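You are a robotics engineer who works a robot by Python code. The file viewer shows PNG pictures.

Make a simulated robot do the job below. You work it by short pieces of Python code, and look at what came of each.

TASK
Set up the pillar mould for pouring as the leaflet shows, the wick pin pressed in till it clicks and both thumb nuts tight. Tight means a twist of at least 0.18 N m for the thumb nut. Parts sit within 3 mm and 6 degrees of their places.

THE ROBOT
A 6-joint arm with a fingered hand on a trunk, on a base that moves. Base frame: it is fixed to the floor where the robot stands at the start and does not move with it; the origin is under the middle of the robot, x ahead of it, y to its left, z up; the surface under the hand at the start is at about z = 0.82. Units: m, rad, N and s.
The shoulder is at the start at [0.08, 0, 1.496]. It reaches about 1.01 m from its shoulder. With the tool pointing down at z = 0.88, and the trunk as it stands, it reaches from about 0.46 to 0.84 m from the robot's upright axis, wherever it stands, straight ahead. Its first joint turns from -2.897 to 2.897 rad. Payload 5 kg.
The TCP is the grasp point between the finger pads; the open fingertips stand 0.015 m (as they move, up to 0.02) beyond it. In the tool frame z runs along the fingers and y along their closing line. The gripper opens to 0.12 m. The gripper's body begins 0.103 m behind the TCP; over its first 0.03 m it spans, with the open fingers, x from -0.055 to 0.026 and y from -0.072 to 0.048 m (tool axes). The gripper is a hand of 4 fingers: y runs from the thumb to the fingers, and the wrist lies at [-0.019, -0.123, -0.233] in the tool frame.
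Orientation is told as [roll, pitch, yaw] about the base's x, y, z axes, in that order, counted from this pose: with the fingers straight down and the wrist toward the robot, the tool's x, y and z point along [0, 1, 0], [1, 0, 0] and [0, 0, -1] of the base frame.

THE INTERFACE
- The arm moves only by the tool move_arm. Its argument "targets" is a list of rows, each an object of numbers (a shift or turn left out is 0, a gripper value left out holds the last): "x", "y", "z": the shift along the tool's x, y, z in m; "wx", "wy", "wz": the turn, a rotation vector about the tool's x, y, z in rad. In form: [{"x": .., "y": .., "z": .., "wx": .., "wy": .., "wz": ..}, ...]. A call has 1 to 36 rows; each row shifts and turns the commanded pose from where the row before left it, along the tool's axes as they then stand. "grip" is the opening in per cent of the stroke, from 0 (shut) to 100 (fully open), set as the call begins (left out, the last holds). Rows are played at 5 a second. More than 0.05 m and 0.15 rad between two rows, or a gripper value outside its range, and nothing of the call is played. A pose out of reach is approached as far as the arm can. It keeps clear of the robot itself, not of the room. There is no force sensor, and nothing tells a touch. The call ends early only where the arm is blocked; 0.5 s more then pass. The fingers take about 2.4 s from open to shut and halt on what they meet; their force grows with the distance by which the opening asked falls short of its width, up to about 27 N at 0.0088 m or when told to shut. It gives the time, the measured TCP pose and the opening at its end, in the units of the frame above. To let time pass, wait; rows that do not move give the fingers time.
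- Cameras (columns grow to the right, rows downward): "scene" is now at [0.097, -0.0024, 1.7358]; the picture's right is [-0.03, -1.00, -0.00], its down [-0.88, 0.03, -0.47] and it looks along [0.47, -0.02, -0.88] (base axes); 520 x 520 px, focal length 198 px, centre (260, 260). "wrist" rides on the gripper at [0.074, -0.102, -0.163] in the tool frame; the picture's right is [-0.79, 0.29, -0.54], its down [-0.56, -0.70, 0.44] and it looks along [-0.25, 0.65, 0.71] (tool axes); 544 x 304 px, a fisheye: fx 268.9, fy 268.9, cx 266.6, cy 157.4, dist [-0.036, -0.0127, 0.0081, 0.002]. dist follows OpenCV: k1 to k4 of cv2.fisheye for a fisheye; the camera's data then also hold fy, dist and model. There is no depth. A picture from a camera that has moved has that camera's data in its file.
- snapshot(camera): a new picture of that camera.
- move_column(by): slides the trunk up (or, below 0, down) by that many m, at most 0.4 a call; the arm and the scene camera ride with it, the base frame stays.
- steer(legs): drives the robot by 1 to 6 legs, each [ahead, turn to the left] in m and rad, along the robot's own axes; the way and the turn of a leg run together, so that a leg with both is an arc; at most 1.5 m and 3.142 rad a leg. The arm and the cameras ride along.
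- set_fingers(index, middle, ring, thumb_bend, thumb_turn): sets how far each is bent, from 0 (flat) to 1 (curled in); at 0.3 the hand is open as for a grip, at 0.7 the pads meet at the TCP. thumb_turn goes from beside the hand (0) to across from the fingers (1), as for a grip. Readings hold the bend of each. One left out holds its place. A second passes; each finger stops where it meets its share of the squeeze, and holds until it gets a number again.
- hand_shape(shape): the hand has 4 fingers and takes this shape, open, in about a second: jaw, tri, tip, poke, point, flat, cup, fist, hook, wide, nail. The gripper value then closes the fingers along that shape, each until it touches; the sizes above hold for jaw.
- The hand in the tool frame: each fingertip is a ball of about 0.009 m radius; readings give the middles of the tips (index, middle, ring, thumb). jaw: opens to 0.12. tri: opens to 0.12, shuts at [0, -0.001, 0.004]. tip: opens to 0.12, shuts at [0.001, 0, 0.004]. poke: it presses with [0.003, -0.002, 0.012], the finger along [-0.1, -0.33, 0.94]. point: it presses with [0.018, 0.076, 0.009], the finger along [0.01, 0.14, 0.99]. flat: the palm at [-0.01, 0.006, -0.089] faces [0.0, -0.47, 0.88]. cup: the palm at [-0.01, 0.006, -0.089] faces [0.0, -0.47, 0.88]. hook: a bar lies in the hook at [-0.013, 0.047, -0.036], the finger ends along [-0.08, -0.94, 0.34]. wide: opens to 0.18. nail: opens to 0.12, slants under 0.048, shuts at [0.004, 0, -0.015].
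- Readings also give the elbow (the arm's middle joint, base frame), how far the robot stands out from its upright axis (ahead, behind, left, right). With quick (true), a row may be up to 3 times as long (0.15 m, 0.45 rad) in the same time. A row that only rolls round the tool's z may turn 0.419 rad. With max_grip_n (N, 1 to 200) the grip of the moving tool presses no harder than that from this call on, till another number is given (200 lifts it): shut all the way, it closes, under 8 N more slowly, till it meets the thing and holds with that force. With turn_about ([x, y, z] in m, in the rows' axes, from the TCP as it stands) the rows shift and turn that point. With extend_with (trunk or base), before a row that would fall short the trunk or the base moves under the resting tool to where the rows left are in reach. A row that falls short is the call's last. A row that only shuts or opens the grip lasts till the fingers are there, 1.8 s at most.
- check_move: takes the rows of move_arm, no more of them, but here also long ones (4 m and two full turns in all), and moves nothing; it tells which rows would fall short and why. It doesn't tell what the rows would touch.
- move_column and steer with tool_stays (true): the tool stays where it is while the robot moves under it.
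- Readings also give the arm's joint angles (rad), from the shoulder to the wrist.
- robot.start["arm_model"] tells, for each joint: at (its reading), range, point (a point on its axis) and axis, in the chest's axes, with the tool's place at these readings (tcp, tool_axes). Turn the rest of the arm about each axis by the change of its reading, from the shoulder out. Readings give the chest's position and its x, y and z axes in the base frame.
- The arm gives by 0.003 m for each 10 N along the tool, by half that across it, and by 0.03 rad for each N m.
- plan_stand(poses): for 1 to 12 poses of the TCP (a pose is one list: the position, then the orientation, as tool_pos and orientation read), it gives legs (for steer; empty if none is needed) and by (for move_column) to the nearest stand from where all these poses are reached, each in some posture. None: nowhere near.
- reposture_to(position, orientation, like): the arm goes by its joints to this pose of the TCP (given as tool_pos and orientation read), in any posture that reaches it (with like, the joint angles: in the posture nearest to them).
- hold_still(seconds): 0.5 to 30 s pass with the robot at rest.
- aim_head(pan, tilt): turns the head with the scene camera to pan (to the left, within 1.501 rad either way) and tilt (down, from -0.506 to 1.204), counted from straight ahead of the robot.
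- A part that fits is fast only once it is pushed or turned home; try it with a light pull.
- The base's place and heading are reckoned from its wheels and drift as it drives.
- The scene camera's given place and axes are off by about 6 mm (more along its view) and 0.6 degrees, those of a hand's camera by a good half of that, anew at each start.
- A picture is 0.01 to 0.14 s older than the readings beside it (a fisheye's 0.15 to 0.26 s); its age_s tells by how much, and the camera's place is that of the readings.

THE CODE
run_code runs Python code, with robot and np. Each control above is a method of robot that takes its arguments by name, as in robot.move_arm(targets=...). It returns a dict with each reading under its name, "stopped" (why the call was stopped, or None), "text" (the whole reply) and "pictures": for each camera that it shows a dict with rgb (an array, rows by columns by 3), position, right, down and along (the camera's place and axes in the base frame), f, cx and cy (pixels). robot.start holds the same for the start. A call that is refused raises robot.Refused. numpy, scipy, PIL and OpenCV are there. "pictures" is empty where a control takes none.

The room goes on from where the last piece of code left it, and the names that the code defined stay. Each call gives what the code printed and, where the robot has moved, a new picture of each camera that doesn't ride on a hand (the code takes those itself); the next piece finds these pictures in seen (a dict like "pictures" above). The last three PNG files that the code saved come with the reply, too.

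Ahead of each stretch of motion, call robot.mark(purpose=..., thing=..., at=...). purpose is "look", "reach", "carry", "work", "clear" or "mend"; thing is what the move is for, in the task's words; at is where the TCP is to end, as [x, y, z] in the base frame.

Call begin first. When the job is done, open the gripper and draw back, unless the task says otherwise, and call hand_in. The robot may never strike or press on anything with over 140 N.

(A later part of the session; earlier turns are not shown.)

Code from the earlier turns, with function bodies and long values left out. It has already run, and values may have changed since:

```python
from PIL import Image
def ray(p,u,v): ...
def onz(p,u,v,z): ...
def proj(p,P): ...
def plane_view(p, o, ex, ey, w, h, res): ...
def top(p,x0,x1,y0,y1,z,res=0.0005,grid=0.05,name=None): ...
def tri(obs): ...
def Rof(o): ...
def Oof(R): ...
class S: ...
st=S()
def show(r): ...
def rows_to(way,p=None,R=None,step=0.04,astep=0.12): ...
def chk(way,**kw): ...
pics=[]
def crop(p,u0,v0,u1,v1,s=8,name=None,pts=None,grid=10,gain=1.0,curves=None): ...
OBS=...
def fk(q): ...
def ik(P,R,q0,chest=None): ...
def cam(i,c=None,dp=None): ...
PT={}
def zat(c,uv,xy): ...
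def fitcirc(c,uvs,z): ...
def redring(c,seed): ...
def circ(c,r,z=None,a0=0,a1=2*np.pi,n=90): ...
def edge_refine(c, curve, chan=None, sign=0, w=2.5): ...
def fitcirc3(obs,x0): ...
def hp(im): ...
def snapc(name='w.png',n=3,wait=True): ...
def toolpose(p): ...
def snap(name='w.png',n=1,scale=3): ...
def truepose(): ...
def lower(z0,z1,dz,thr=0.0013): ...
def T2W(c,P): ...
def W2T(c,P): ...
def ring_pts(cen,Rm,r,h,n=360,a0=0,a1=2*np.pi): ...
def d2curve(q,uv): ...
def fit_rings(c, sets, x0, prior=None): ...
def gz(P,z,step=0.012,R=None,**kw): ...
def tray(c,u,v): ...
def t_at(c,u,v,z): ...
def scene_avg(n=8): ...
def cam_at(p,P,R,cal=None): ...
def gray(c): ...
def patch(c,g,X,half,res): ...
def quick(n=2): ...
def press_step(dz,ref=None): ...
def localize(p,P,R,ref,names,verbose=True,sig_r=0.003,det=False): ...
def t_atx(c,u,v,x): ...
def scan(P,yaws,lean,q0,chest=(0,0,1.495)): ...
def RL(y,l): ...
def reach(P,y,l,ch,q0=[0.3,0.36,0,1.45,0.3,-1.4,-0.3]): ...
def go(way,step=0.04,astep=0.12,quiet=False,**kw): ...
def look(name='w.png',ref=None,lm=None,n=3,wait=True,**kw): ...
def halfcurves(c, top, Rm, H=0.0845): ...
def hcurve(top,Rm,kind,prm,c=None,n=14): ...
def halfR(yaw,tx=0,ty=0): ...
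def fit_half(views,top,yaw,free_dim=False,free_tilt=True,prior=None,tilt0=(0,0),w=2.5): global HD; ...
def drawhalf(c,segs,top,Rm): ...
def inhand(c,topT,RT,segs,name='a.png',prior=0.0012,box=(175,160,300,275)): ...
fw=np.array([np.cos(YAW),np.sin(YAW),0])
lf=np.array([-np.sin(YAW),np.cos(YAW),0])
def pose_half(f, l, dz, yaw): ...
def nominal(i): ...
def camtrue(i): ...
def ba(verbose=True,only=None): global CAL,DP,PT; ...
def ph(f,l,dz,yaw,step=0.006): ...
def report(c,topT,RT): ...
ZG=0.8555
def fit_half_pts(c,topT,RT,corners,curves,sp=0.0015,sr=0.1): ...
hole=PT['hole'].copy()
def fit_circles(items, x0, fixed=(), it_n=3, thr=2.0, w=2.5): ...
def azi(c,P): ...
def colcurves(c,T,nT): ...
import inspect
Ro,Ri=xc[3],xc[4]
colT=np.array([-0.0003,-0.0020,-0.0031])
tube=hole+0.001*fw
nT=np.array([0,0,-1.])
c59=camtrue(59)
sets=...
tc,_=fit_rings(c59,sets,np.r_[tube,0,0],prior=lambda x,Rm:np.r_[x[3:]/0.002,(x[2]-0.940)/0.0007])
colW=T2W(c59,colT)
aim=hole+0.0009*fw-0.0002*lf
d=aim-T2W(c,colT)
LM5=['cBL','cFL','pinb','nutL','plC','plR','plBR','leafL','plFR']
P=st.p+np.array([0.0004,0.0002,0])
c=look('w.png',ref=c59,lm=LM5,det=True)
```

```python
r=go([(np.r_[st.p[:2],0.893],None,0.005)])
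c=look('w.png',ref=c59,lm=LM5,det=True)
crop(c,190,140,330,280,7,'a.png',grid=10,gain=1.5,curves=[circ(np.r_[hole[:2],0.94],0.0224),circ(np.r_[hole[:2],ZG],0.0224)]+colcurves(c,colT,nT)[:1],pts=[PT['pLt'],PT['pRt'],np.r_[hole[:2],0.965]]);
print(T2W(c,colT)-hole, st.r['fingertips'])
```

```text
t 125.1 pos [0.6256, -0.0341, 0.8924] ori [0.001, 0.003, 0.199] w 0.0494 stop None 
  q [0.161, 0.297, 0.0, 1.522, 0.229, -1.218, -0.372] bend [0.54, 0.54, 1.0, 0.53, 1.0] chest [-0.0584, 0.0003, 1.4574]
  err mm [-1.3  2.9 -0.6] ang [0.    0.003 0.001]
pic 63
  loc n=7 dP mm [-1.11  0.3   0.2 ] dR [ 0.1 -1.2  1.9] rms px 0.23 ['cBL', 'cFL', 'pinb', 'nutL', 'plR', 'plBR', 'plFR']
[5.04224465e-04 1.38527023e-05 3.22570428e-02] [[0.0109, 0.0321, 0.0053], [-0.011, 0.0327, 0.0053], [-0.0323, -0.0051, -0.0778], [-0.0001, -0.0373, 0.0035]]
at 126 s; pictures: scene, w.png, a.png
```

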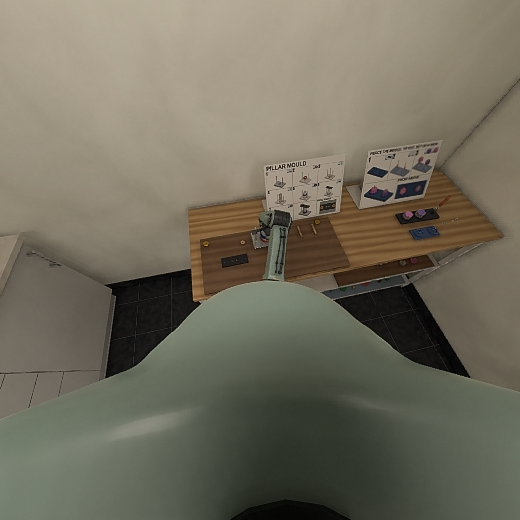

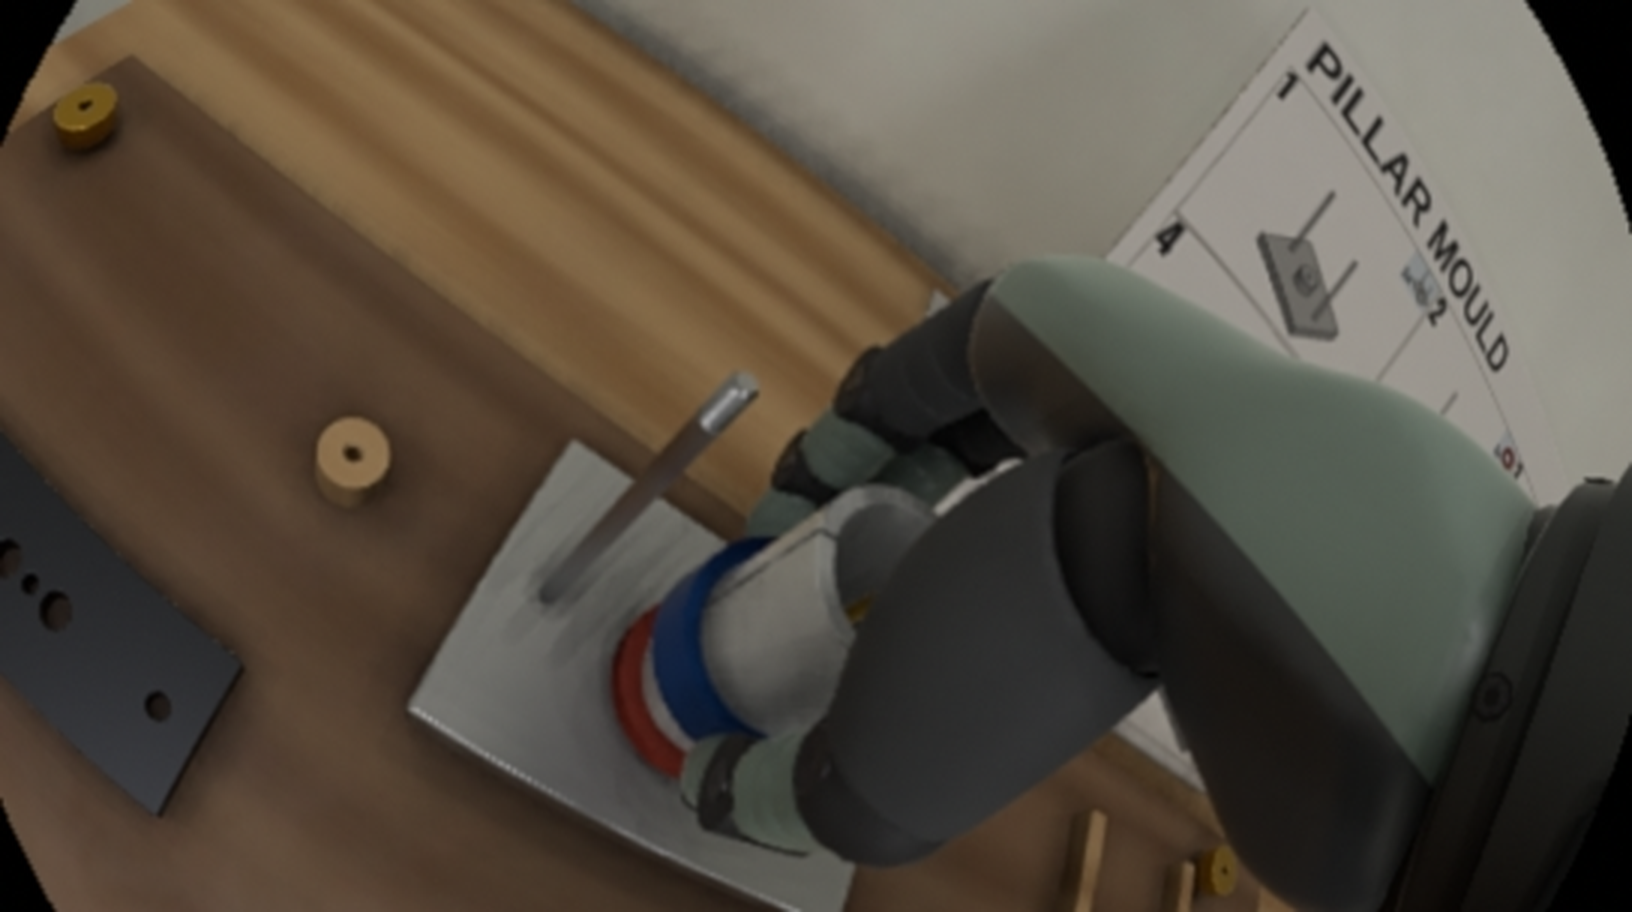

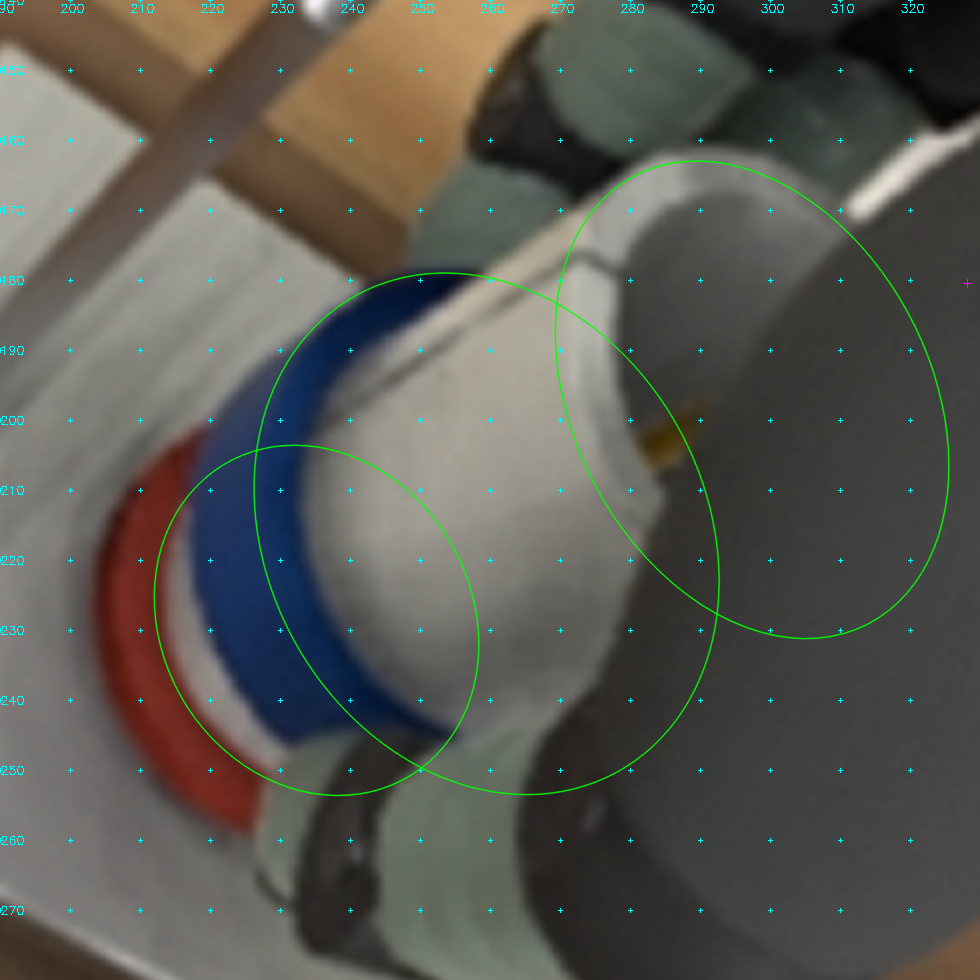

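```python
robot.mark(purpose='clear',thing='blue collar',at=[float(x) for x in st.p])
st.r=robot.move_arm(targets=[{}],grip=55,max_grip_n=200); show(st.r)
c=look('w.png',ref=c59,lm=LM5,det=True)
crop(c,190,140,330,280,7,'a.png',grid=10,gain=1.5,curves=[circ(np.r_[hole[:2],0.94],0.0224),circ(np.r_[hole[:2],ZG],0.029),circ(np.r_[hole[:2],ZG+0.016],0.029)],pts=[PT['pLt'],PT['pRt'],np.r_[hole[:2],0.965]]);
print(st.r['fingertips'])
```

```text
t 127.3 pos [0.6256, -0.0341, 0.8928] ori [0.001, 0.003, 0.199] w 0.0663 stop None 
  q [0.161, 0.297, 0.0, 1.524, 0.227, -1.218, -0.372] bend [0.48, 0.47, 0.95, 0.48, 1.0] chest [-0.0585, 0.0003, 1.4574]
pic 64
  loc n=7 dP mm [-1.14  0.27  0.29] dR [ 0.4 -0.9  1.8] rms px 0.24 ['cBL', 'cFL', 'pinb', 'nutL', 'plR', 'plBR', 'plFR']
[[0.0105, 0.0419, 0.0044], [-0.0111, 0.0425, 0.0048], [-0.0336, -0.0084, -0.0666], [0.0005, -0.0439, 0.0036]]
at 128 s; pictures: scene, w.png, a.png
```

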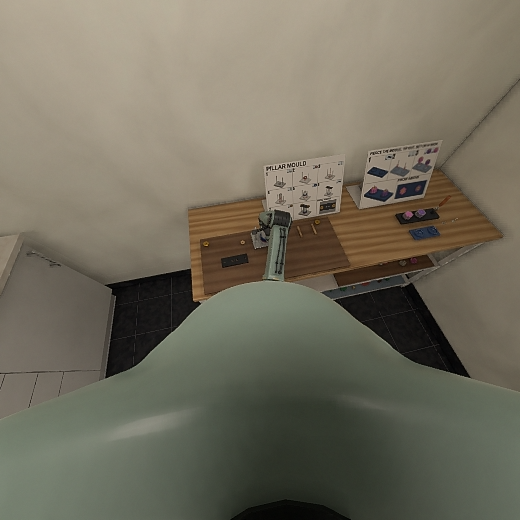

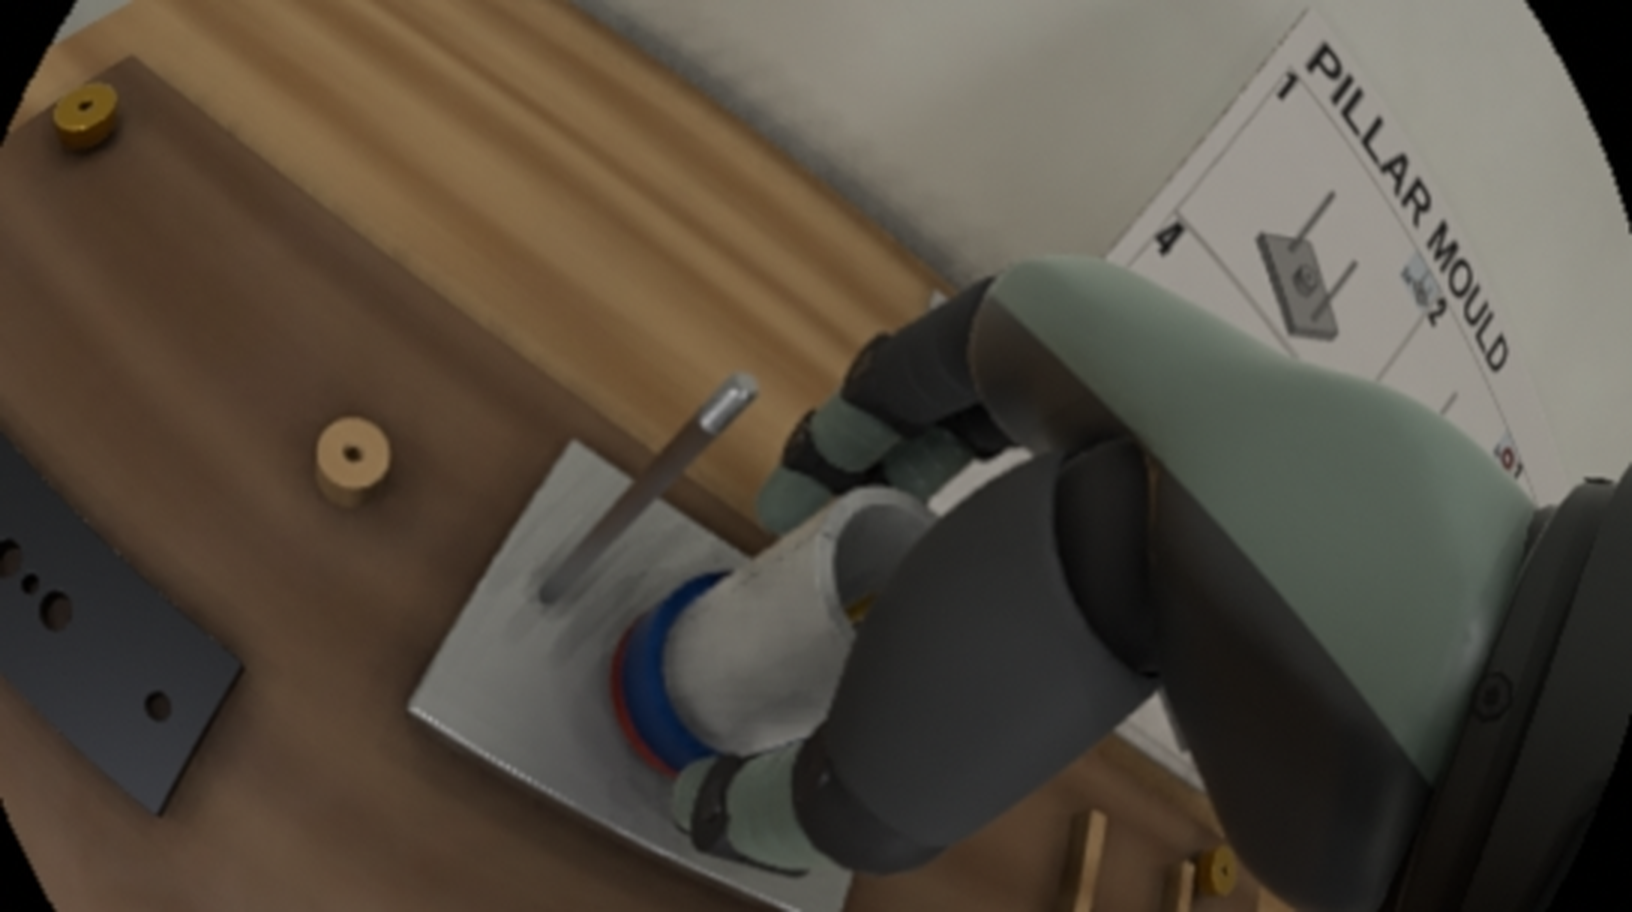

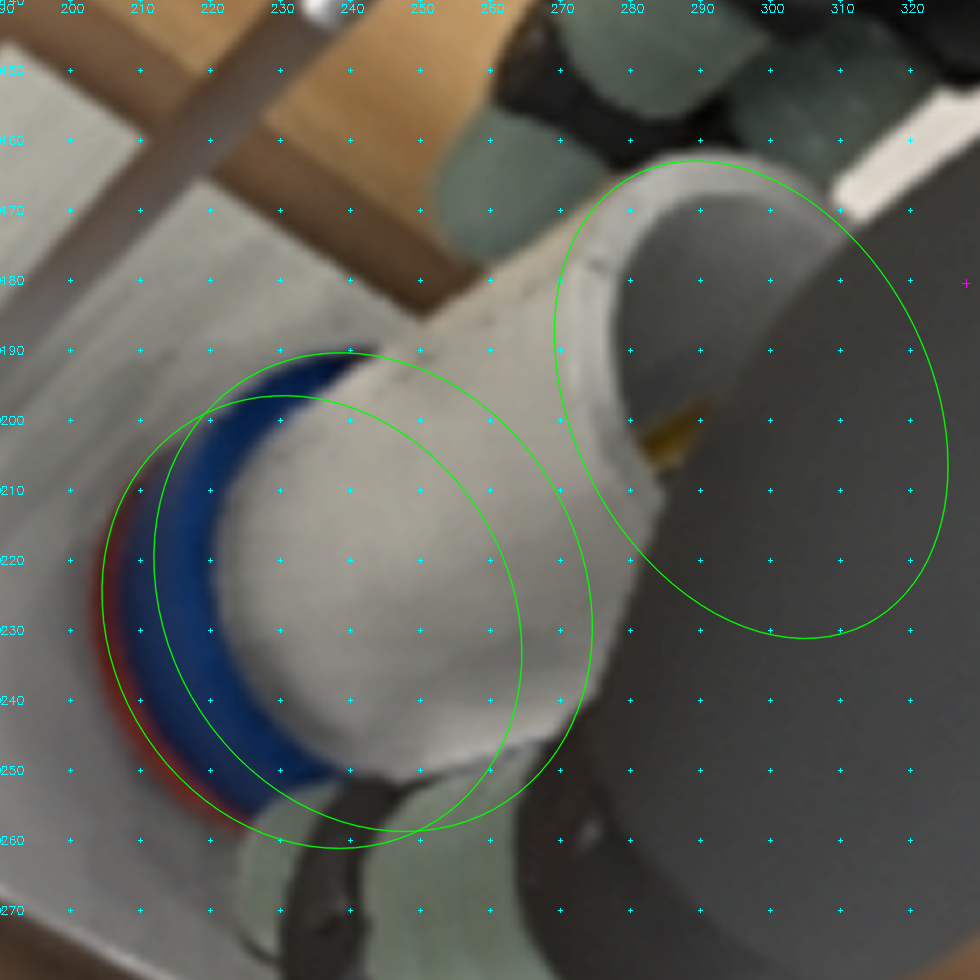

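```python
c64=c
c63=localize(pics[63],*pics[63]['cmd'],c59,LM5)
a=crop(c63,195,180,260,265,10,None,grid=10,gain=1.8); b=crop(c64,195,180,260,265,10,None,grid=10,gain=1.8)
Image.fromarray(np.hstack([a,b])).save('a.png')
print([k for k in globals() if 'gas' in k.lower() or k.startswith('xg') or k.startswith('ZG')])
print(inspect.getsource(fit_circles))
```

```text
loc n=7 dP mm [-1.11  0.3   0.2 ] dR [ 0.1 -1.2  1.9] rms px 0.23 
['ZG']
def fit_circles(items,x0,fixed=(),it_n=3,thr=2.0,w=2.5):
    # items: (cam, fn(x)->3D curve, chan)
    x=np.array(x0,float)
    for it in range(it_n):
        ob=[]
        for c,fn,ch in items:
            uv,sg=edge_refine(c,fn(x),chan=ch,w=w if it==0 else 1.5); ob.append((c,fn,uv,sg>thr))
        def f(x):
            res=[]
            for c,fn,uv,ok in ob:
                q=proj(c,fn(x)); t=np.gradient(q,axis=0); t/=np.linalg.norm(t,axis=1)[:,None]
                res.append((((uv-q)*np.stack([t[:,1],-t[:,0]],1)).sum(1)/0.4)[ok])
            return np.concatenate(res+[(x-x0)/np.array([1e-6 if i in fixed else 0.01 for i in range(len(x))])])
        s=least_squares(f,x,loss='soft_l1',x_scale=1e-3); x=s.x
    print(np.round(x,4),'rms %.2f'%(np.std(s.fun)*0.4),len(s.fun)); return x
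at 128 s; pictures: a.png
```

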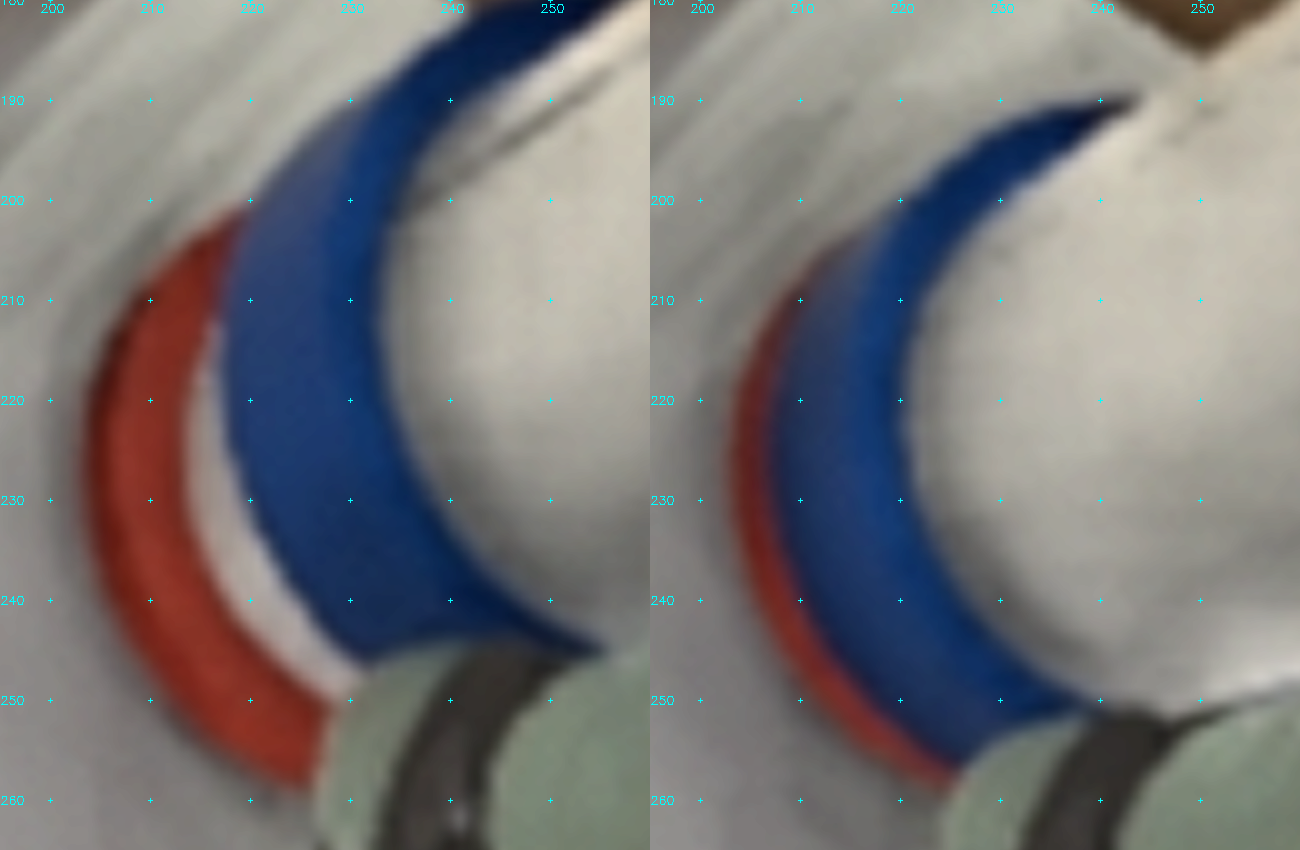

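```python
def arc(cen,r,z,a0,a1,n=30): return circ(np.r_[cen[:2],z],r,None,a0,a1,n)
# which angles are visible
for a in np.arange(0,6.28,0.4): print(round(a,1),np.round(proj(c64,np.r_[hole[:2]+0.029*np.array([np.cos(a),np.sin(a)]),ZG]),0),end='; ')
print()
xb=fit_circles([(c63,lambda x:arc(x,x[3],x[2],1.9,3.0),(0,1,0))],[hole[0]+0.001,hole[1]-0.001,ZG,0.0224],fixed=(2,3))
xcb=fit_circles([(c64,lambda x:arc(x,x[3],x[2],1.9,3.0),(1,0,-1))],[xb[0],xb[1],ZG+0.001,Ro],fixed=(0,1,3))
xct=fit_circles([(c64,lambda x:arc(x,x[3],x[2],0.3,1.0),(0.5,0.5,0))],[xb[0],xb[1],ZG+0.017,Ro],fixed=(0,1,3))
xci=fit_circles([(c64,lambda x:arc(x,x[3],x[2],1.4,3.0),(0.5,0.5,0))],[xb[0],xb[1],ZG+0.015,Ri],fixed=(0,1,3))
# same edges while held, for the offsets
cw=T2W(c63,colT)
y1=fit_circles([(c63,lambda x:arc(x,x[3],x[2],1.9,3.0),(0.5,0.5,0))],[xb[0],xb[1],cw[2]-0.016,Ro],fixed=(0,1,3))
y2=fit_circles([(c63,lambda x:arc(x,x[3],x[2],0.3,1.0),(0.5,0.5,0))],[xb[0],xb[1],cw[2],Ro],fixed=(0,1,3))
y3=fit_circles([(c63,lambda x:arc(x,x[3],x[2],1.4,3.0),(0.5,0.5,0))],[xb[0],xb[1],cw[2]-0.002,Ri],fixed=(0,1,3))
print(cw)
```

```text
0.0 [252. 205.]; 0.4 [242. 199.]; 0.8 [230. 196.]; 1.2 [219. 199.]; 1.6 [210. 206.]; 2.0 [205. 218.]; 2.4 [205. 231.]; 2.8 [210. 244.]; 3.2 [220. 255.]; 3.6 [232. 260.]; 4.0 [244. 261.]; 4.4 [255. 256.]; 4.8 [262. 247.]; 5.2 [264. 235.]; 5.6 [263. 223.]; 6.0 [258. 212.]; 
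[ 0.6245 -0.0383  0.8555  0.0224] rms 0.11 34
[ 0.6245 -0.0383  0.8563  0.0289] rms 0.34 34
[ 0.6245 -0.0383  0.8711  0.0289] rms 0.60 27
[ 0.6245 -0.0383  0.8708  0.0229] rms 0.38 34
[ 0.6245 -0.0383  0.8786  0.0289] rms 0.24 34
[ 0.6245 -0.0383  0.8978  0.0289] rms 0.58 23
[ 0.6245 -0.0383  0.8931  0.0229] rms 0.58 33
[ 0.62391955 -0.03742272  0.89629635]
at 128 s; pictures: none, as the robot has not moved
```

```python
for i,p in enumerate(pics):
    if 'tips' in p and i<40:
        t=np.array(p['tips']); print(i,np.round(p['tool_pos'],4),np.round(Oof(p['tool_R']),2),'idx',t[0],'th',t[3],'mid',t[1],'ring',t[2])
print({k:np.round(PT[k],4).tolist() for k in PT if k.startswith('pl')})
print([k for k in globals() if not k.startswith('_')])
```

```text
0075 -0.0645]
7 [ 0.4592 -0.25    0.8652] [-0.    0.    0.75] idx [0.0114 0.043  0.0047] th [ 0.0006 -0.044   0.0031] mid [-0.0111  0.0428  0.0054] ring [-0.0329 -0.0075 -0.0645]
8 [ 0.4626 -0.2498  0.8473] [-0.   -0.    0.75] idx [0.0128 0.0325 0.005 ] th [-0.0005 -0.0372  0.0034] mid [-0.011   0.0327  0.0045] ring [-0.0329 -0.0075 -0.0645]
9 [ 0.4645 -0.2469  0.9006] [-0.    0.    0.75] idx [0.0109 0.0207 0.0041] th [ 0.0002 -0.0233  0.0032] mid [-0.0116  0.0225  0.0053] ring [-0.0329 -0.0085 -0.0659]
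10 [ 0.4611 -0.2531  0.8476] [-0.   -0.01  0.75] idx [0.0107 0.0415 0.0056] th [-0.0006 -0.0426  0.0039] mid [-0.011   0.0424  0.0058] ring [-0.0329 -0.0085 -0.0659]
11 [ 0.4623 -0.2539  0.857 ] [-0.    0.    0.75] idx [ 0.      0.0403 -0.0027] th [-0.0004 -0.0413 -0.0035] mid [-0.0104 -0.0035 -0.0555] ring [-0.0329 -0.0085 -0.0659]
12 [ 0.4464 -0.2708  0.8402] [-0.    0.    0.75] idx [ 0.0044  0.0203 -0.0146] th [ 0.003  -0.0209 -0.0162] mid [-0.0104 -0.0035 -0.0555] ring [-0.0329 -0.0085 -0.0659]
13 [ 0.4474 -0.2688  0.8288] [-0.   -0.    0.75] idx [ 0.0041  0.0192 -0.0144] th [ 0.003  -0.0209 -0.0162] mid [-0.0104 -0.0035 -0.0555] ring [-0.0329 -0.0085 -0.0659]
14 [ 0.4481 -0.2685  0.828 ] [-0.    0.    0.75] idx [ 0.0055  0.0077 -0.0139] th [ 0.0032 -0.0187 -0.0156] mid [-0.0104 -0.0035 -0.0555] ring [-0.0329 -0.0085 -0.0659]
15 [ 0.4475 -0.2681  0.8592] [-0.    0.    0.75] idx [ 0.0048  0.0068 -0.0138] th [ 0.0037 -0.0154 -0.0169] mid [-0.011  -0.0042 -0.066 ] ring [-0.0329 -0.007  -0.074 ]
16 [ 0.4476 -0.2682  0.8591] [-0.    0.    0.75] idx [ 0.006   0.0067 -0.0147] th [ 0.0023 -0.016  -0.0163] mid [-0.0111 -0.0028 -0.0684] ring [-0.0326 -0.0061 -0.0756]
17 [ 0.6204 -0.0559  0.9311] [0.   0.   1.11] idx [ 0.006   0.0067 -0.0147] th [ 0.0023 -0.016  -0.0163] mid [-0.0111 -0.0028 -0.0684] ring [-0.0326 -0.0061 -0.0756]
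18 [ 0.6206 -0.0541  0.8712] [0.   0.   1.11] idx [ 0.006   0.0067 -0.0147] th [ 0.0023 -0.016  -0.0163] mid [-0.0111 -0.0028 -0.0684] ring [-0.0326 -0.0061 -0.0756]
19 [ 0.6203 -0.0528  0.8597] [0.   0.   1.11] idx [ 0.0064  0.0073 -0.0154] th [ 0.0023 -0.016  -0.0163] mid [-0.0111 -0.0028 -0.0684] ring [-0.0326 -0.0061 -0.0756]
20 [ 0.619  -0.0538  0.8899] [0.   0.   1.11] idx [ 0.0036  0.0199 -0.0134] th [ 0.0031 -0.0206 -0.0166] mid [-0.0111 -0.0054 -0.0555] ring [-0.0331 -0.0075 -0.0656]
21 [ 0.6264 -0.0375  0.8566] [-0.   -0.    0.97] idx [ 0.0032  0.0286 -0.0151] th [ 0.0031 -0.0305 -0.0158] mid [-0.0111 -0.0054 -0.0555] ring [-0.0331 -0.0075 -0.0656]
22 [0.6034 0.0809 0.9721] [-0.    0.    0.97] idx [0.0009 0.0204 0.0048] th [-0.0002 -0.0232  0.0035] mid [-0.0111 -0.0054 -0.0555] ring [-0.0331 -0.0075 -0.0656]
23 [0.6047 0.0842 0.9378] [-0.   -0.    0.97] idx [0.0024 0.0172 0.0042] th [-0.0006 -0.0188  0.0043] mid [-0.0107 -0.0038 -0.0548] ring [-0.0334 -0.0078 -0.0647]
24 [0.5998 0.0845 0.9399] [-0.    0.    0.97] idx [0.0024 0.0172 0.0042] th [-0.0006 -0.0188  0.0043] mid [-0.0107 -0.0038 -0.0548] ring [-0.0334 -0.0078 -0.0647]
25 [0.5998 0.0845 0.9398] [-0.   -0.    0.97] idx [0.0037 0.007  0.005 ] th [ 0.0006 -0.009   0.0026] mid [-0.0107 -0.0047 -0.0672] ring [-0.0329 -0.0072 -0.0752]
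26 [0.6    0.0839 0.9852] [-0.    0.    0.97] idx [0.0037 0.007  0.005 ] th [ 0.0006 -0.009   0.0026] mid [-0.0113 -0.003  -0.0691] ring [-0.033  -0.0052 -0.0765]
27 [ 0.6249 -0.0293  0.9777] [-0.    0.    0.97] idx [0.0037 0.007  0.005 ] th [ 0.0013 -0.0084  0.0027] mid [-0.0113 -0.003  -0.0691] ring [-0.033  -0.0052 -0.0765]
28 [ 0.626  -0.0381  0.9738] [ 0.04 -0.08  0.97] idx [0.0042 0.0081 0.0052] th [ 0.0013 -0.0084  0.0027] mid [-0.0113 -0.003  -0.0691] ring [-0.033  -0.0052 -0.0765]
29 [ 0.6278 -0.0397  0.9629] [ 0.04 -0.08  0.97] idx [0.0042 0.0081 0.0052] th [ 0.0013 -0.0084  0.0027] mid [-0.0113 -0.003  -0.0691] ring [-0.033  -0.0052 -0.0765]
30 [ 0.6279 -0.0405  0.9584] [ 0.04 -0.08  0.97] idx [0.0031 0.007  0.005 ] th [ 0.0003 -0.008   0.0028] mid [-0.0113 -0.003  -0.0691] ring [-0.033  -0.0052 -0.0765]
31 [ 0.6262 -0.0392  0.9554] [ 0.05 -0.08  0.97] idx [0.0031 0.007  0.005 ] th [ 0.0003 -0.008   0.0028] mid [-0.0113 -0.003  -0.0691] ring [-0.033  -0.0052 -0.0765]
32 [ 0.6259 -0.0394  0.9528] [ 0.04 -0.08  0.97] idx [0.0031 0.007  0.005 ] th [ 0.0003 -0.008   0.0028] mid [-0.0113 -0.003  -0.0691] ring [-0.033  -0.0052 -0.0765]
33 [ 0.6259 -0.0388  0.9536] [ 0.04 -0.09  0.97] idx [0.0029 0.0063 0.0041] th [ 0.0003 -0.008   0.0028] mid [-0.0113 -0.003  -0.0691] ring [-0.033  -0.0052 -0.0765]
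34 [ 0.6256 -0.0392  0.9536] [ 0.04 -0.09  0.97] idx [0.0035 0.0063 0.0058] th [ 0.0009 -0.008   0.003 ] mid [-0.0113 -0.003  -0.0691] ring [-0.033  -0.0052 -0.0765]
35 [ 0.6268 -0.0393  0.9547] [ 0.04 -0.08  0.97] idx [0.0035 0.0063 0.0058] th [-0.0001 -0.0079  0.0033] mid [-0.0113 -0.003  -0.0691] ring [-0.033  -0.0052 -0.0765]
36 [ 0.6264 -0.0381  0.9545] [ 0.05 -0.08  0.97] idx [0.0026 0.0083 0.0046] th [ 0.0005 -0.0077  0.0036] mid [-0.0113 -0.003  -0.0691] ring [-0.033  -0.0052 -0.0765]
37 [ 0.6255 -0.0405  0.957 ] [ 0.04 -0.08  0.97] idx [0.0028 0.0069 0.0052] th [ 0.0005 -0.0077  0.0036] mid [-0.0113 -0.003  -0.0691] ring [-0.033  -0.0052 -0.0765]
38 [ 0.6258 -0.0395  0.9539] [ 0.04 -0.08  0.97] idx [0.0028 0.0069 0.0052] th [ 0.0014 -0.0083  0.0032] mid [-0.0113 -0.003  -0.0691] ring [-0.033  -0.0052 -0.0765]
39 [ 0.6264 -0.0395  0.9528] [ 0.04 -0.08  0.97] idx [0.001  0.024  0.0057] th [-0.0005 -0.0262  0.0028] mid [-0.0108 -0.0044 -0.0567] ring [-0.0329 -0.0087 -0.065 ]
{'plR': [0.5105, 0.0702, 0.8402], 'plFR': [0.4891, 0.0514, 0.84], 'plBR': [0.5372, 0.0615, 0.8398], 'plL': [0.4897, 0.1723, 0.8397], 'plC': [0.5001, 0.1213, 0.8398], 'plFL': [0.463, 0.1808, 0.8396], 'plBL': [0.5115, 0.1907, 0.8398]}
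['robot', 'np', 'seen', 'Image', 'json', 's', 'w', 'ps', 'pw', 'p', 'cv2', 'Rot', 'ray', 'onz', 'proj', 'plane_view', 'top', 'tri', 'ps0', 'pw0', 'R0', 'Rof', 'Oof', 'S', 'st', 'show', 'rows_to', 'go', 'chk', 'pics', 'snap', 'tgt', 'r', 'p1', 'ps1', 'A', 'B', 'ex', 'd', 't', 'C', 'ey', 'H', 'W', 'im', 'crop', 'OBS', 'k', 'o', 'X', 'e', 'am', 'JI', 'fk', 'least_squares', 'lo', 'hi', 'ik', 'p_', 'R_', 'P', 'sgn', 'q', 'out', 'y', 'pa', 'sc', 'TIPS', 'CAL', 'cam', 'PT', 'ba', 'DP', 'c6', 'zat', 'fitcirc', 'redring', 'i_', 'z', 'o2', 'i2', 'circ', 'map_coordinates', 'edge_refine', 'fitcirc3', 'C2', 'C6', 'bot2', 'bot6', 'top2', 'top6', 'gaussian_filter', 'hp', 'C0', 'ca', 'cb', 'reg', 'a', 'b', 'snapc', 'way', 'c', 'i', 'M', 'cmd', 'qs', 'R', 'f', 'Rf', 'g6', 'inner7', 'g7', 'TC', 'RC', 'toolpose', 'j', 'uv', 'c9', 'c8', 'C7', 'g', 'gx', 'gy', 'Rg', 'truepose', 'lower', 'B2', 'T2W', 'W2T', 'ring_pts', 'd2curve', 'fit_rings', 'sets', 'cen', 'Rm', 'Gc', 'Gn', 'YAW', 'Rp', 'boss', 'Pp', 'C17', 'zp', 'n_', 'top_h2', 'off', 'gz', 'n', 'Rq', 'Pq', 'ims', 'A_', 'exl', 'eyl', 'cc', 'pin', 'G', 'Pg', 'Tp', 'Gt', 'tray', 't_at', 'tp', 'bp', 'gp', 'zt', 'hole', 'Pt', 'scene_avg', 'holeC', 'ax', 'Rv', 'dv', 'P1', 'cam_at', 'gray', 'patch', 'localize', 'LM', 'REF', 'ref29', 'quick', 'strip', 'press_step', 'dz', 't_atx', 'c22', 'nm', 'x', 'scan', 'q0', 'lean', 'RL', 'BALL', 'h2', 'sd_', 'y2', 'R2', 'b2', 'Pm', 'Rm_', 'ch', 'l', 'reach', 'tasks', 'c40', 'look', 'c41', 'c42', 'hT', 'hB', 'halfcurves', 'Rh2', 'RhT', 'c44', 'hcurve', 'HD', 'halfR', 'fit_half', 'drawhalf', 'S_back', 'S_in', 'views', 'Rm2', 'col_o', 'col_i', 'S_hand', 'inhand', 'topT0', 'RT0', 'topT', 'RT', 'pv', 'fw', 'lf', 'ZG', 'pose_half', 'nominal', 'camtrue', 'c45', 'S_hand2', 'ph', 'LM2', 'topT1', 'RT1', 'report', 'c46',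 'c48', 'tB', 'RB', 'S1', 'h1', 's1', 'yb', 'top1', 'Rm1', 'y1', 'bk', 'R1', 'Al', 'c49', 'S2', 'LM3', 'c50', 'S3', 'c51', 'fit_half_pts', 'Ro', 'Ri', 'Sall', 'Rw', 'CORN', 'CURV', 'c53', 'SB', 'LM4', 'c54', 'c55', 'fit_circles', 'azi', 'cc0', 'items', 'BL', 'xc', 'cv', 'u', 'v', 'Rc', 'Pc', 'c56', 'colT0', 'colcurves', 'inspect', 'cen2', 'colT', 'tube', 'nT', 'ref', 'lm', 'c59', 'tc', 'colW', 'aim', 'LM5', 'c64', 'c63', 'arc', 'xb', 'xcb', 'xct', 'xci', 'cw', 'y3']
at 128 s; pictures: none, as the robot has not moved
```

```python
plC=PT['plC'].copy(); ypl=0.201
Rpl=Rof([0,0,ypl]); pinch=np.array([0.0036,-0.0008,0])
Gp=plC-Rpl@pinch; print(Gp)
chk([(np.r_[st.p[:2],0.985],None),((0.56,0.05,0.985),Rpl),(np.r_[Gp[:2],0.92],None),(np.r_[Gp[:2],0.829],None)])
robot.mark(purpose='clear',thing='blue collar',at=[float(st.p[0]),float(st.p[1]),0.985])
r=go([(np.r_[st.p[:2],0.985],None)],step=0.031)
robot.mark(purpose='reach',thing='top plate',at=[float(Gp[0]),float(Gp[1]),0.8295])
r=go([((0.56,0.05,0.98),Rpl),(np.r_[Gp[:2],0.905],None)],step=0.04)
st.r=robot.hand_shape(shape='nail'); show(st.r)
r=go([(np.r_[Gp[:2],0.852],None)],step=0.009,grip=40.5,max_grip_n=200)
c=look('w.png',ref=c59,lm=LM5,det=True)
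print(st.r['fingertips'],st.r['width'])
```

```text
[0.50158867 0.11796482 0.83982152]
every row is in reach
fingertips at the last pose, as now bent (base frame): [[0.539, 0.138, 0.824], [0.545, 0.117, 0.824], [0.498, 0.085, 0.895], [0.457, 0.111, 0.825]]
t 128.9 pos [0.6252, -0.0358, 0.9855] ori [0.0, 0.001, 0.199] w 0.0663 stop None 
  q [0.162, 0.354, 0.0, 1.719, 0.215, -1.463, -0.314] bend [0.48, 0.47, 0.95, 0.47, 1.0] chest [-0.0586, 0.0002, 1.4574]
  err mm [-1.7  1.2  0.5] ang [-0.     0.001  0.001]
t 130.5 pos [0.5, 0.1186, 0.9056] ori [-0.003, 0.0, 0.2] w 0.0663 stop None 
  q [-0.206, 0.002, 0.0, 1.944, -0.005, -1.3, 0.007] bend [0.48, 0.47, 0.95, 0.47, 1.0] chest [-0.0589, 0.0006, 1.4574]
  err mm [-1.6  0.6  0.6] ang [-0.003 -0.001 -0.001]
t 131.4 pos [0.5007, 0.1194, 0.905] ori [0.002, 0.003, 0.199] w 0.1087 stop None 
  q [-0.204, 0.003, 0.0, 1.943, -0.003, -1.302, 0.007] bend [0.32, 0.9, 0.95, 0.3, 0.98] chest [-0.0587, 0.0005, 1.4574]
t 133.2 pos [0.5011, 0.1184, 0.854] ori [0.002, 0.003, 0.199] w 0.0494 stop None 
  q [-0.202, -0.019, 0.0, 1.81, -0.002, -1.148, 0.005] bend [0.63, 0.93, 0.95, 0.42, 1.0] chest [-0.0585, 0.0004, 1.4574]
  err mm [-0.5  0.4  2. ] ang [ 0.001  0.003 -0.002]
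pic 65
  loc n=1 dP mm [ 0.08 -0.76 -0.38] dR [-0.  0. -0.] rms px 0.00 ['nutL']
[[0.0015, 0.0324, -0.015], [-0.0115, -0.0041, -0.0552], [-0.0325, -0.0092, -0.0646], [0.0013, -0.034, -0.0163]] 0.0495
at 134 s; pictures: scene, w.png
```

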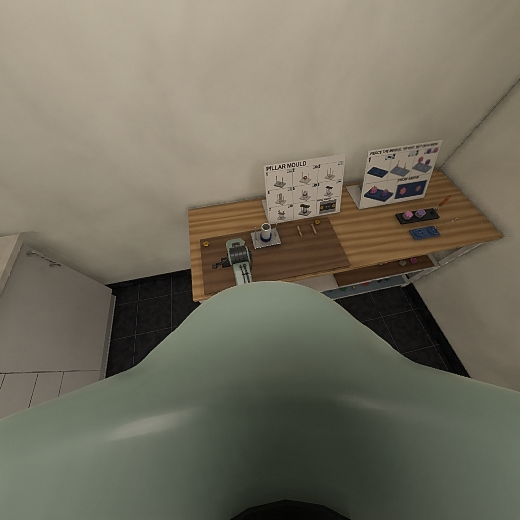

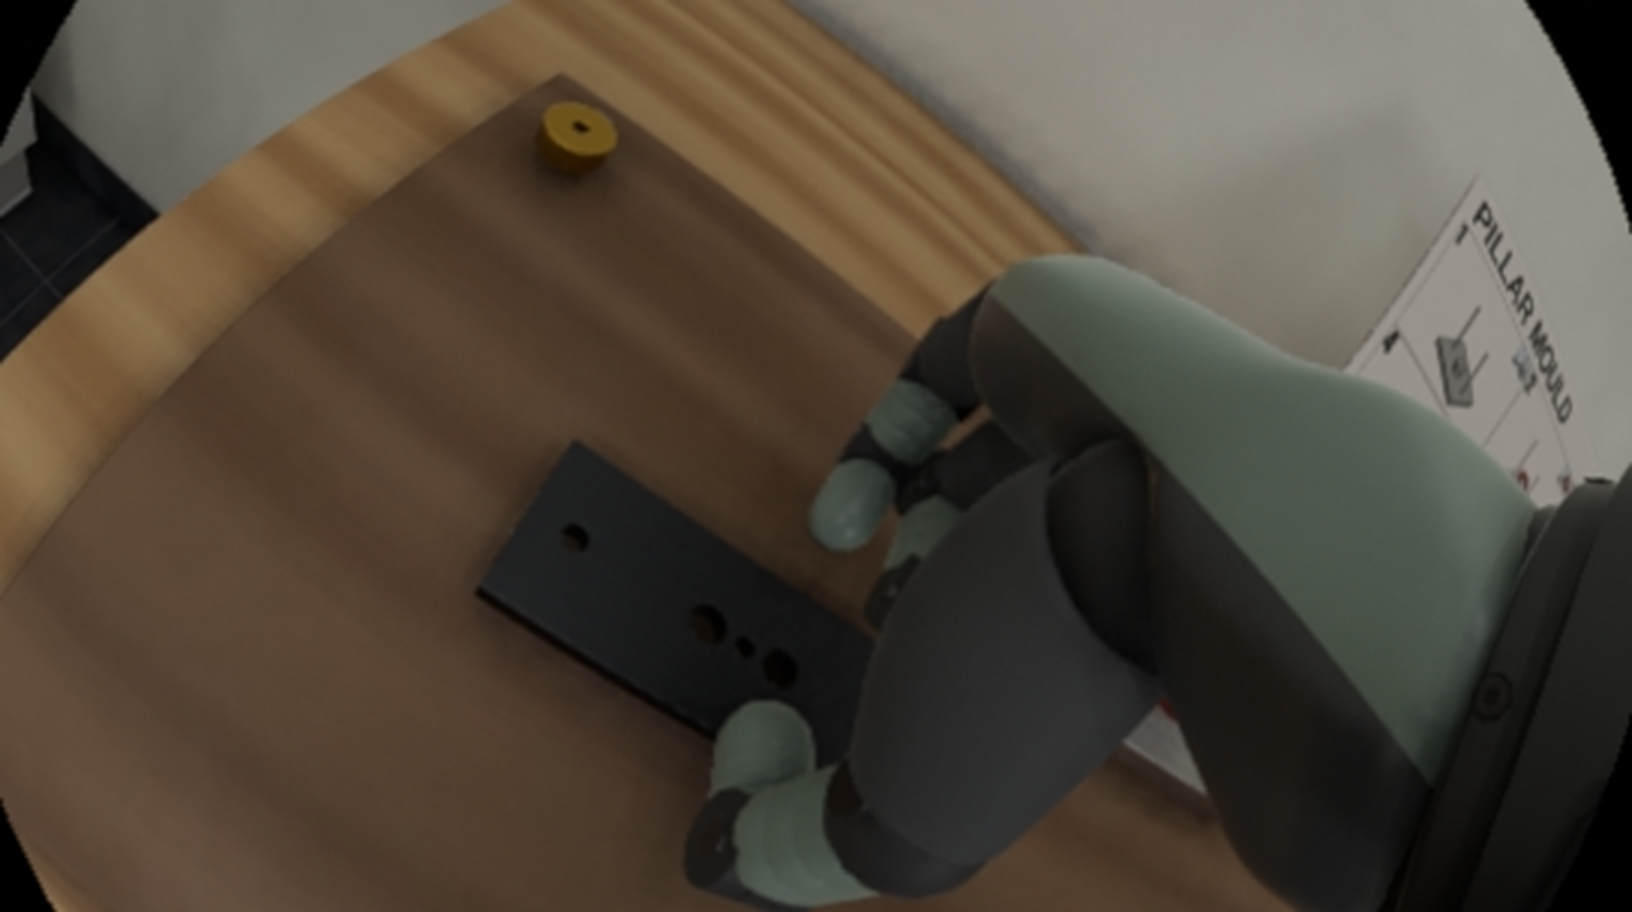

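```python
c=cam_at(pics[65],st.p,st.R)
crop(c,150,135,300,265,7,'a.png',grid=10,gain=3.0,pts=[PT[k] for k in ['plL','plC','plFL','plBL']]+[T2W(c,t) for t in st.r['fingertips']]);
crop(c,170,25,220,70,14,'b.png',grid=10,gain=1.8,pts=[PT['nutL']]);
```

```text
at 134 s; pictures: a.png, b.png
```

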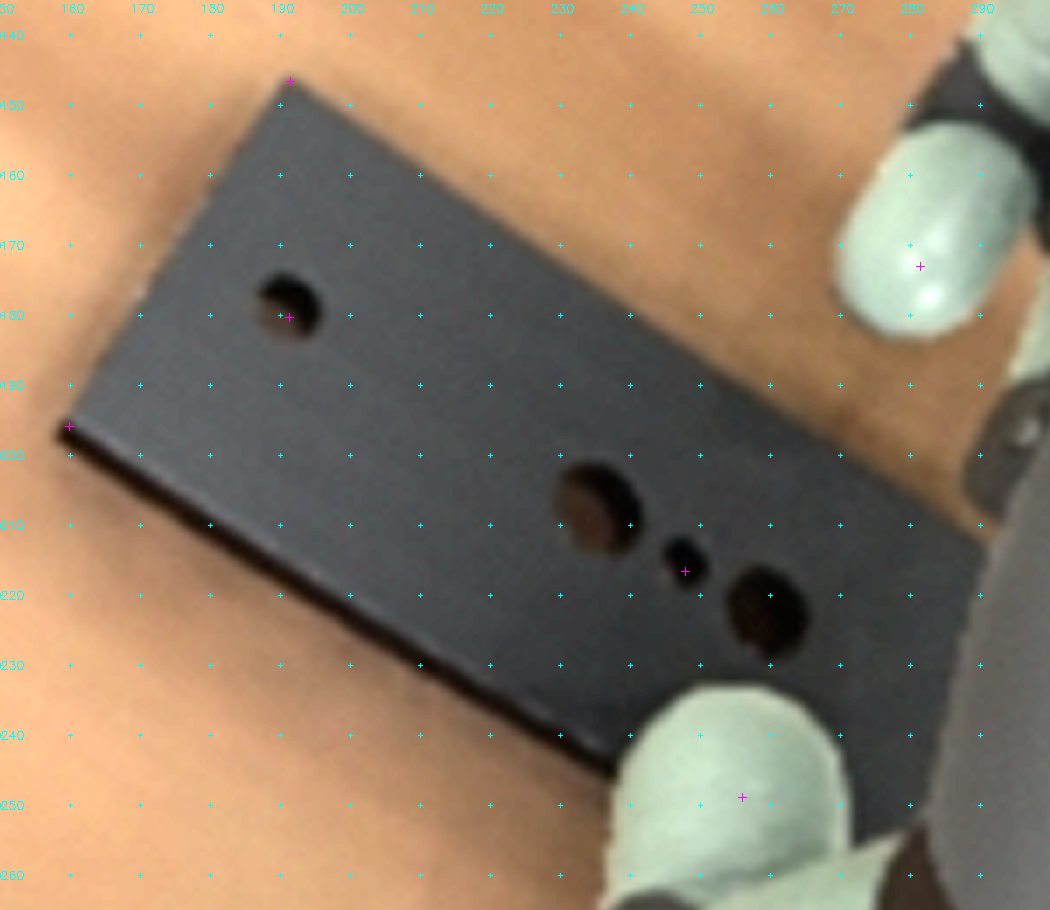

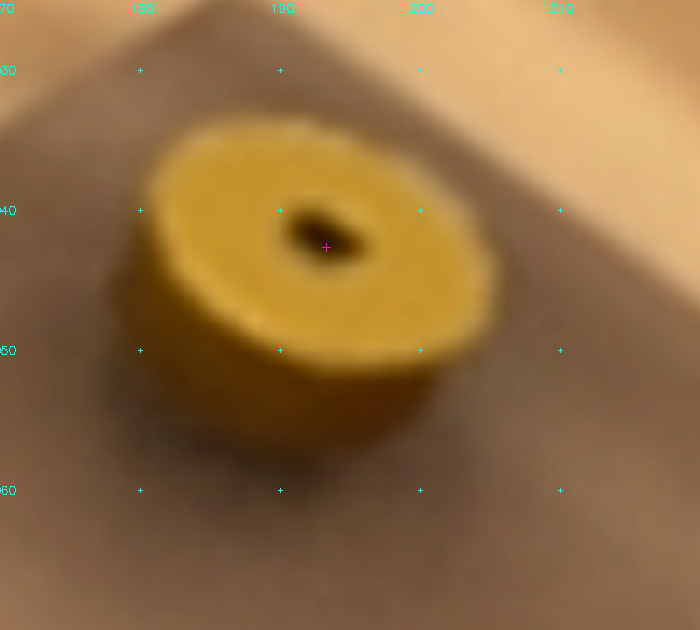

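```python
for k,uv in dict(nutL=(193.1,42.1),plL=(191.2,178.8),plC=(247.8,215.4),plFL=(159.8,194.7),plBL=(191.3,145.8)).items():
    OBS[k][65]=uv
ba(only=65)
c65=camtrue(65)
for k in ['plL','plC','plFL','plBL']: print(k,np.round(W2T(c65,PT[k])*1e3,1))
zp=PT['plC'][2]
for uv in [(186.5,178),(196,180),(190.5,174),(192,183.7),(244.7,214),(251,217),(247.3,211.6),(248.5,219.2),(229,206),(241.7,209),(234,201),(236.5,214.7)]:
    X=onz(c65,*uv,zp); print(uv,np.round(1e3*min(np.linalg.norm((X-PT['plL'])[:2]),np.linalg.norm((X-PT['plC'])[:2])),2))
X=PT['plFL']
for dz in (0.004,0.005,0.006,0.007,0.008): print(dz,proj(c65,X-[0,0,dz]))
print(np.linalg.norm(PT['plFL']-PT['plBL']),np.linalg.norm(PT['plFR']-PT['plBR']))
```

```text
CAL [ 2.05 -1.45  3.73 -4.87  4.79 -5.84] cost 58.1
plL [0.4898 0.1725 0.8396] {65: [-0.0, 0.2]}
plC [0.5002 0.1214 0.8398] {65: [-0.0, 0.0]}
plFL [0.463  0.1809 0.8395] {65: [0.0, -0.1]}
plBL [0.5115 0.1907 0.8397] {65: [0.0, -0.1]}
nutL [0.5974 0.2724 0.8471] {65: [0.0, -0.0]}
true-cmd mm [-0.67 -0.52 -0.01] [ 0.   0.3 -0.6]
plL [56.1  0.1 12.4]
plC [ 4.   0.1 12.2]
plFL [ 69.7 -24.5  12.6]
plBL [69.7 25.  12.3]
(186.5, 178) 3.77
(196, 180) 3.79
(190.5, 174) 3.92
(192, 183.7) 3.8
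(244.7, 214) 2.84
(251, 217) 3.02
(247.3, 211.6) 3.16
(248.5, 219.2) 3.07
(229, 206) 17.1
(241.7, 209) 6.99
(234, 201) 15.66
(236.5, 214.7) 9.94
0.004 [158.66489827 196.43314153]
0.005 [158.38322276 196.87224665]
0.006 [158.10443211 197.30722272]
0.007 [157.82848489 197.73812405]
0.008 [157.55534041 198.16500413]
0.049481323521737126 0.04917340295055155
at 134 s; pictures: none, as the robot has not moved
```

```python
print(t_at(c65,254.5,249.3,-0.0163), t_at(c65,281,171.7,-0.015))
```

```text
[ 0.00213654 -0.03477233 -0.0163    ] [ 0.00223979  0.033234   -0.015     ]
at 134 s; pictures: none, as the robot has not moved
```

```python
P=st.p+st.R@np.array([0.0014,0.0003,0])
r=go([(np.r_[P[:2],0.836],None)],step=0.004,grip=44)
c=look('w.png',ref=c65,lm=['nutL','plL','plC','plFL','plBL'],det=True)
print(st.r['fingertips'],st.r['width']); print(np.round(W2T(c,PT['plC'])*1e3,1))
crop(c,160,125,310,265,7,'a.png',grid=10,gain=2.5,pts=[PT[k] for k in ['plL','plC','plFL','plBL']]+[T2W(c,t) for t in st.r['fingertips']]);
```

```text
t 135.0 pos [0.5019, 0.1193, 0.8363] ori [0.002, 0.003, 0.199] w 0.0519 stop None 
  q [-0.206, -0.021, 0.0, 1.765, -0.003, -1.101, 0.009] bend [0.59, 0.93, 0.95, 0.41, 1.0] chest [-0.0585, 0.0004, 1.4574]
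  err mm [ 0.3 -0.1  0.3] ang [ 0.001  0.003 -0.002]
pic 66
  loc n=5 dP mm [-0.45 -0.61 -0.05] dR [ 0.2  1.1 -0.1] rms px 0.13 ['nutL', 'plL', 'plC', 'plFL', 'plBL']
[[0.0008, 0.0362, -0.0109], [-0.0115, -0.0041, -0.0552], [-0.0325, -0.0092, -0.0646], [0.0011, -0.0361, -0.013]] 0.0519
[ 2.7 -0.4 -3.9]
at 136 s; pictures: scene, w.png, a.png
```

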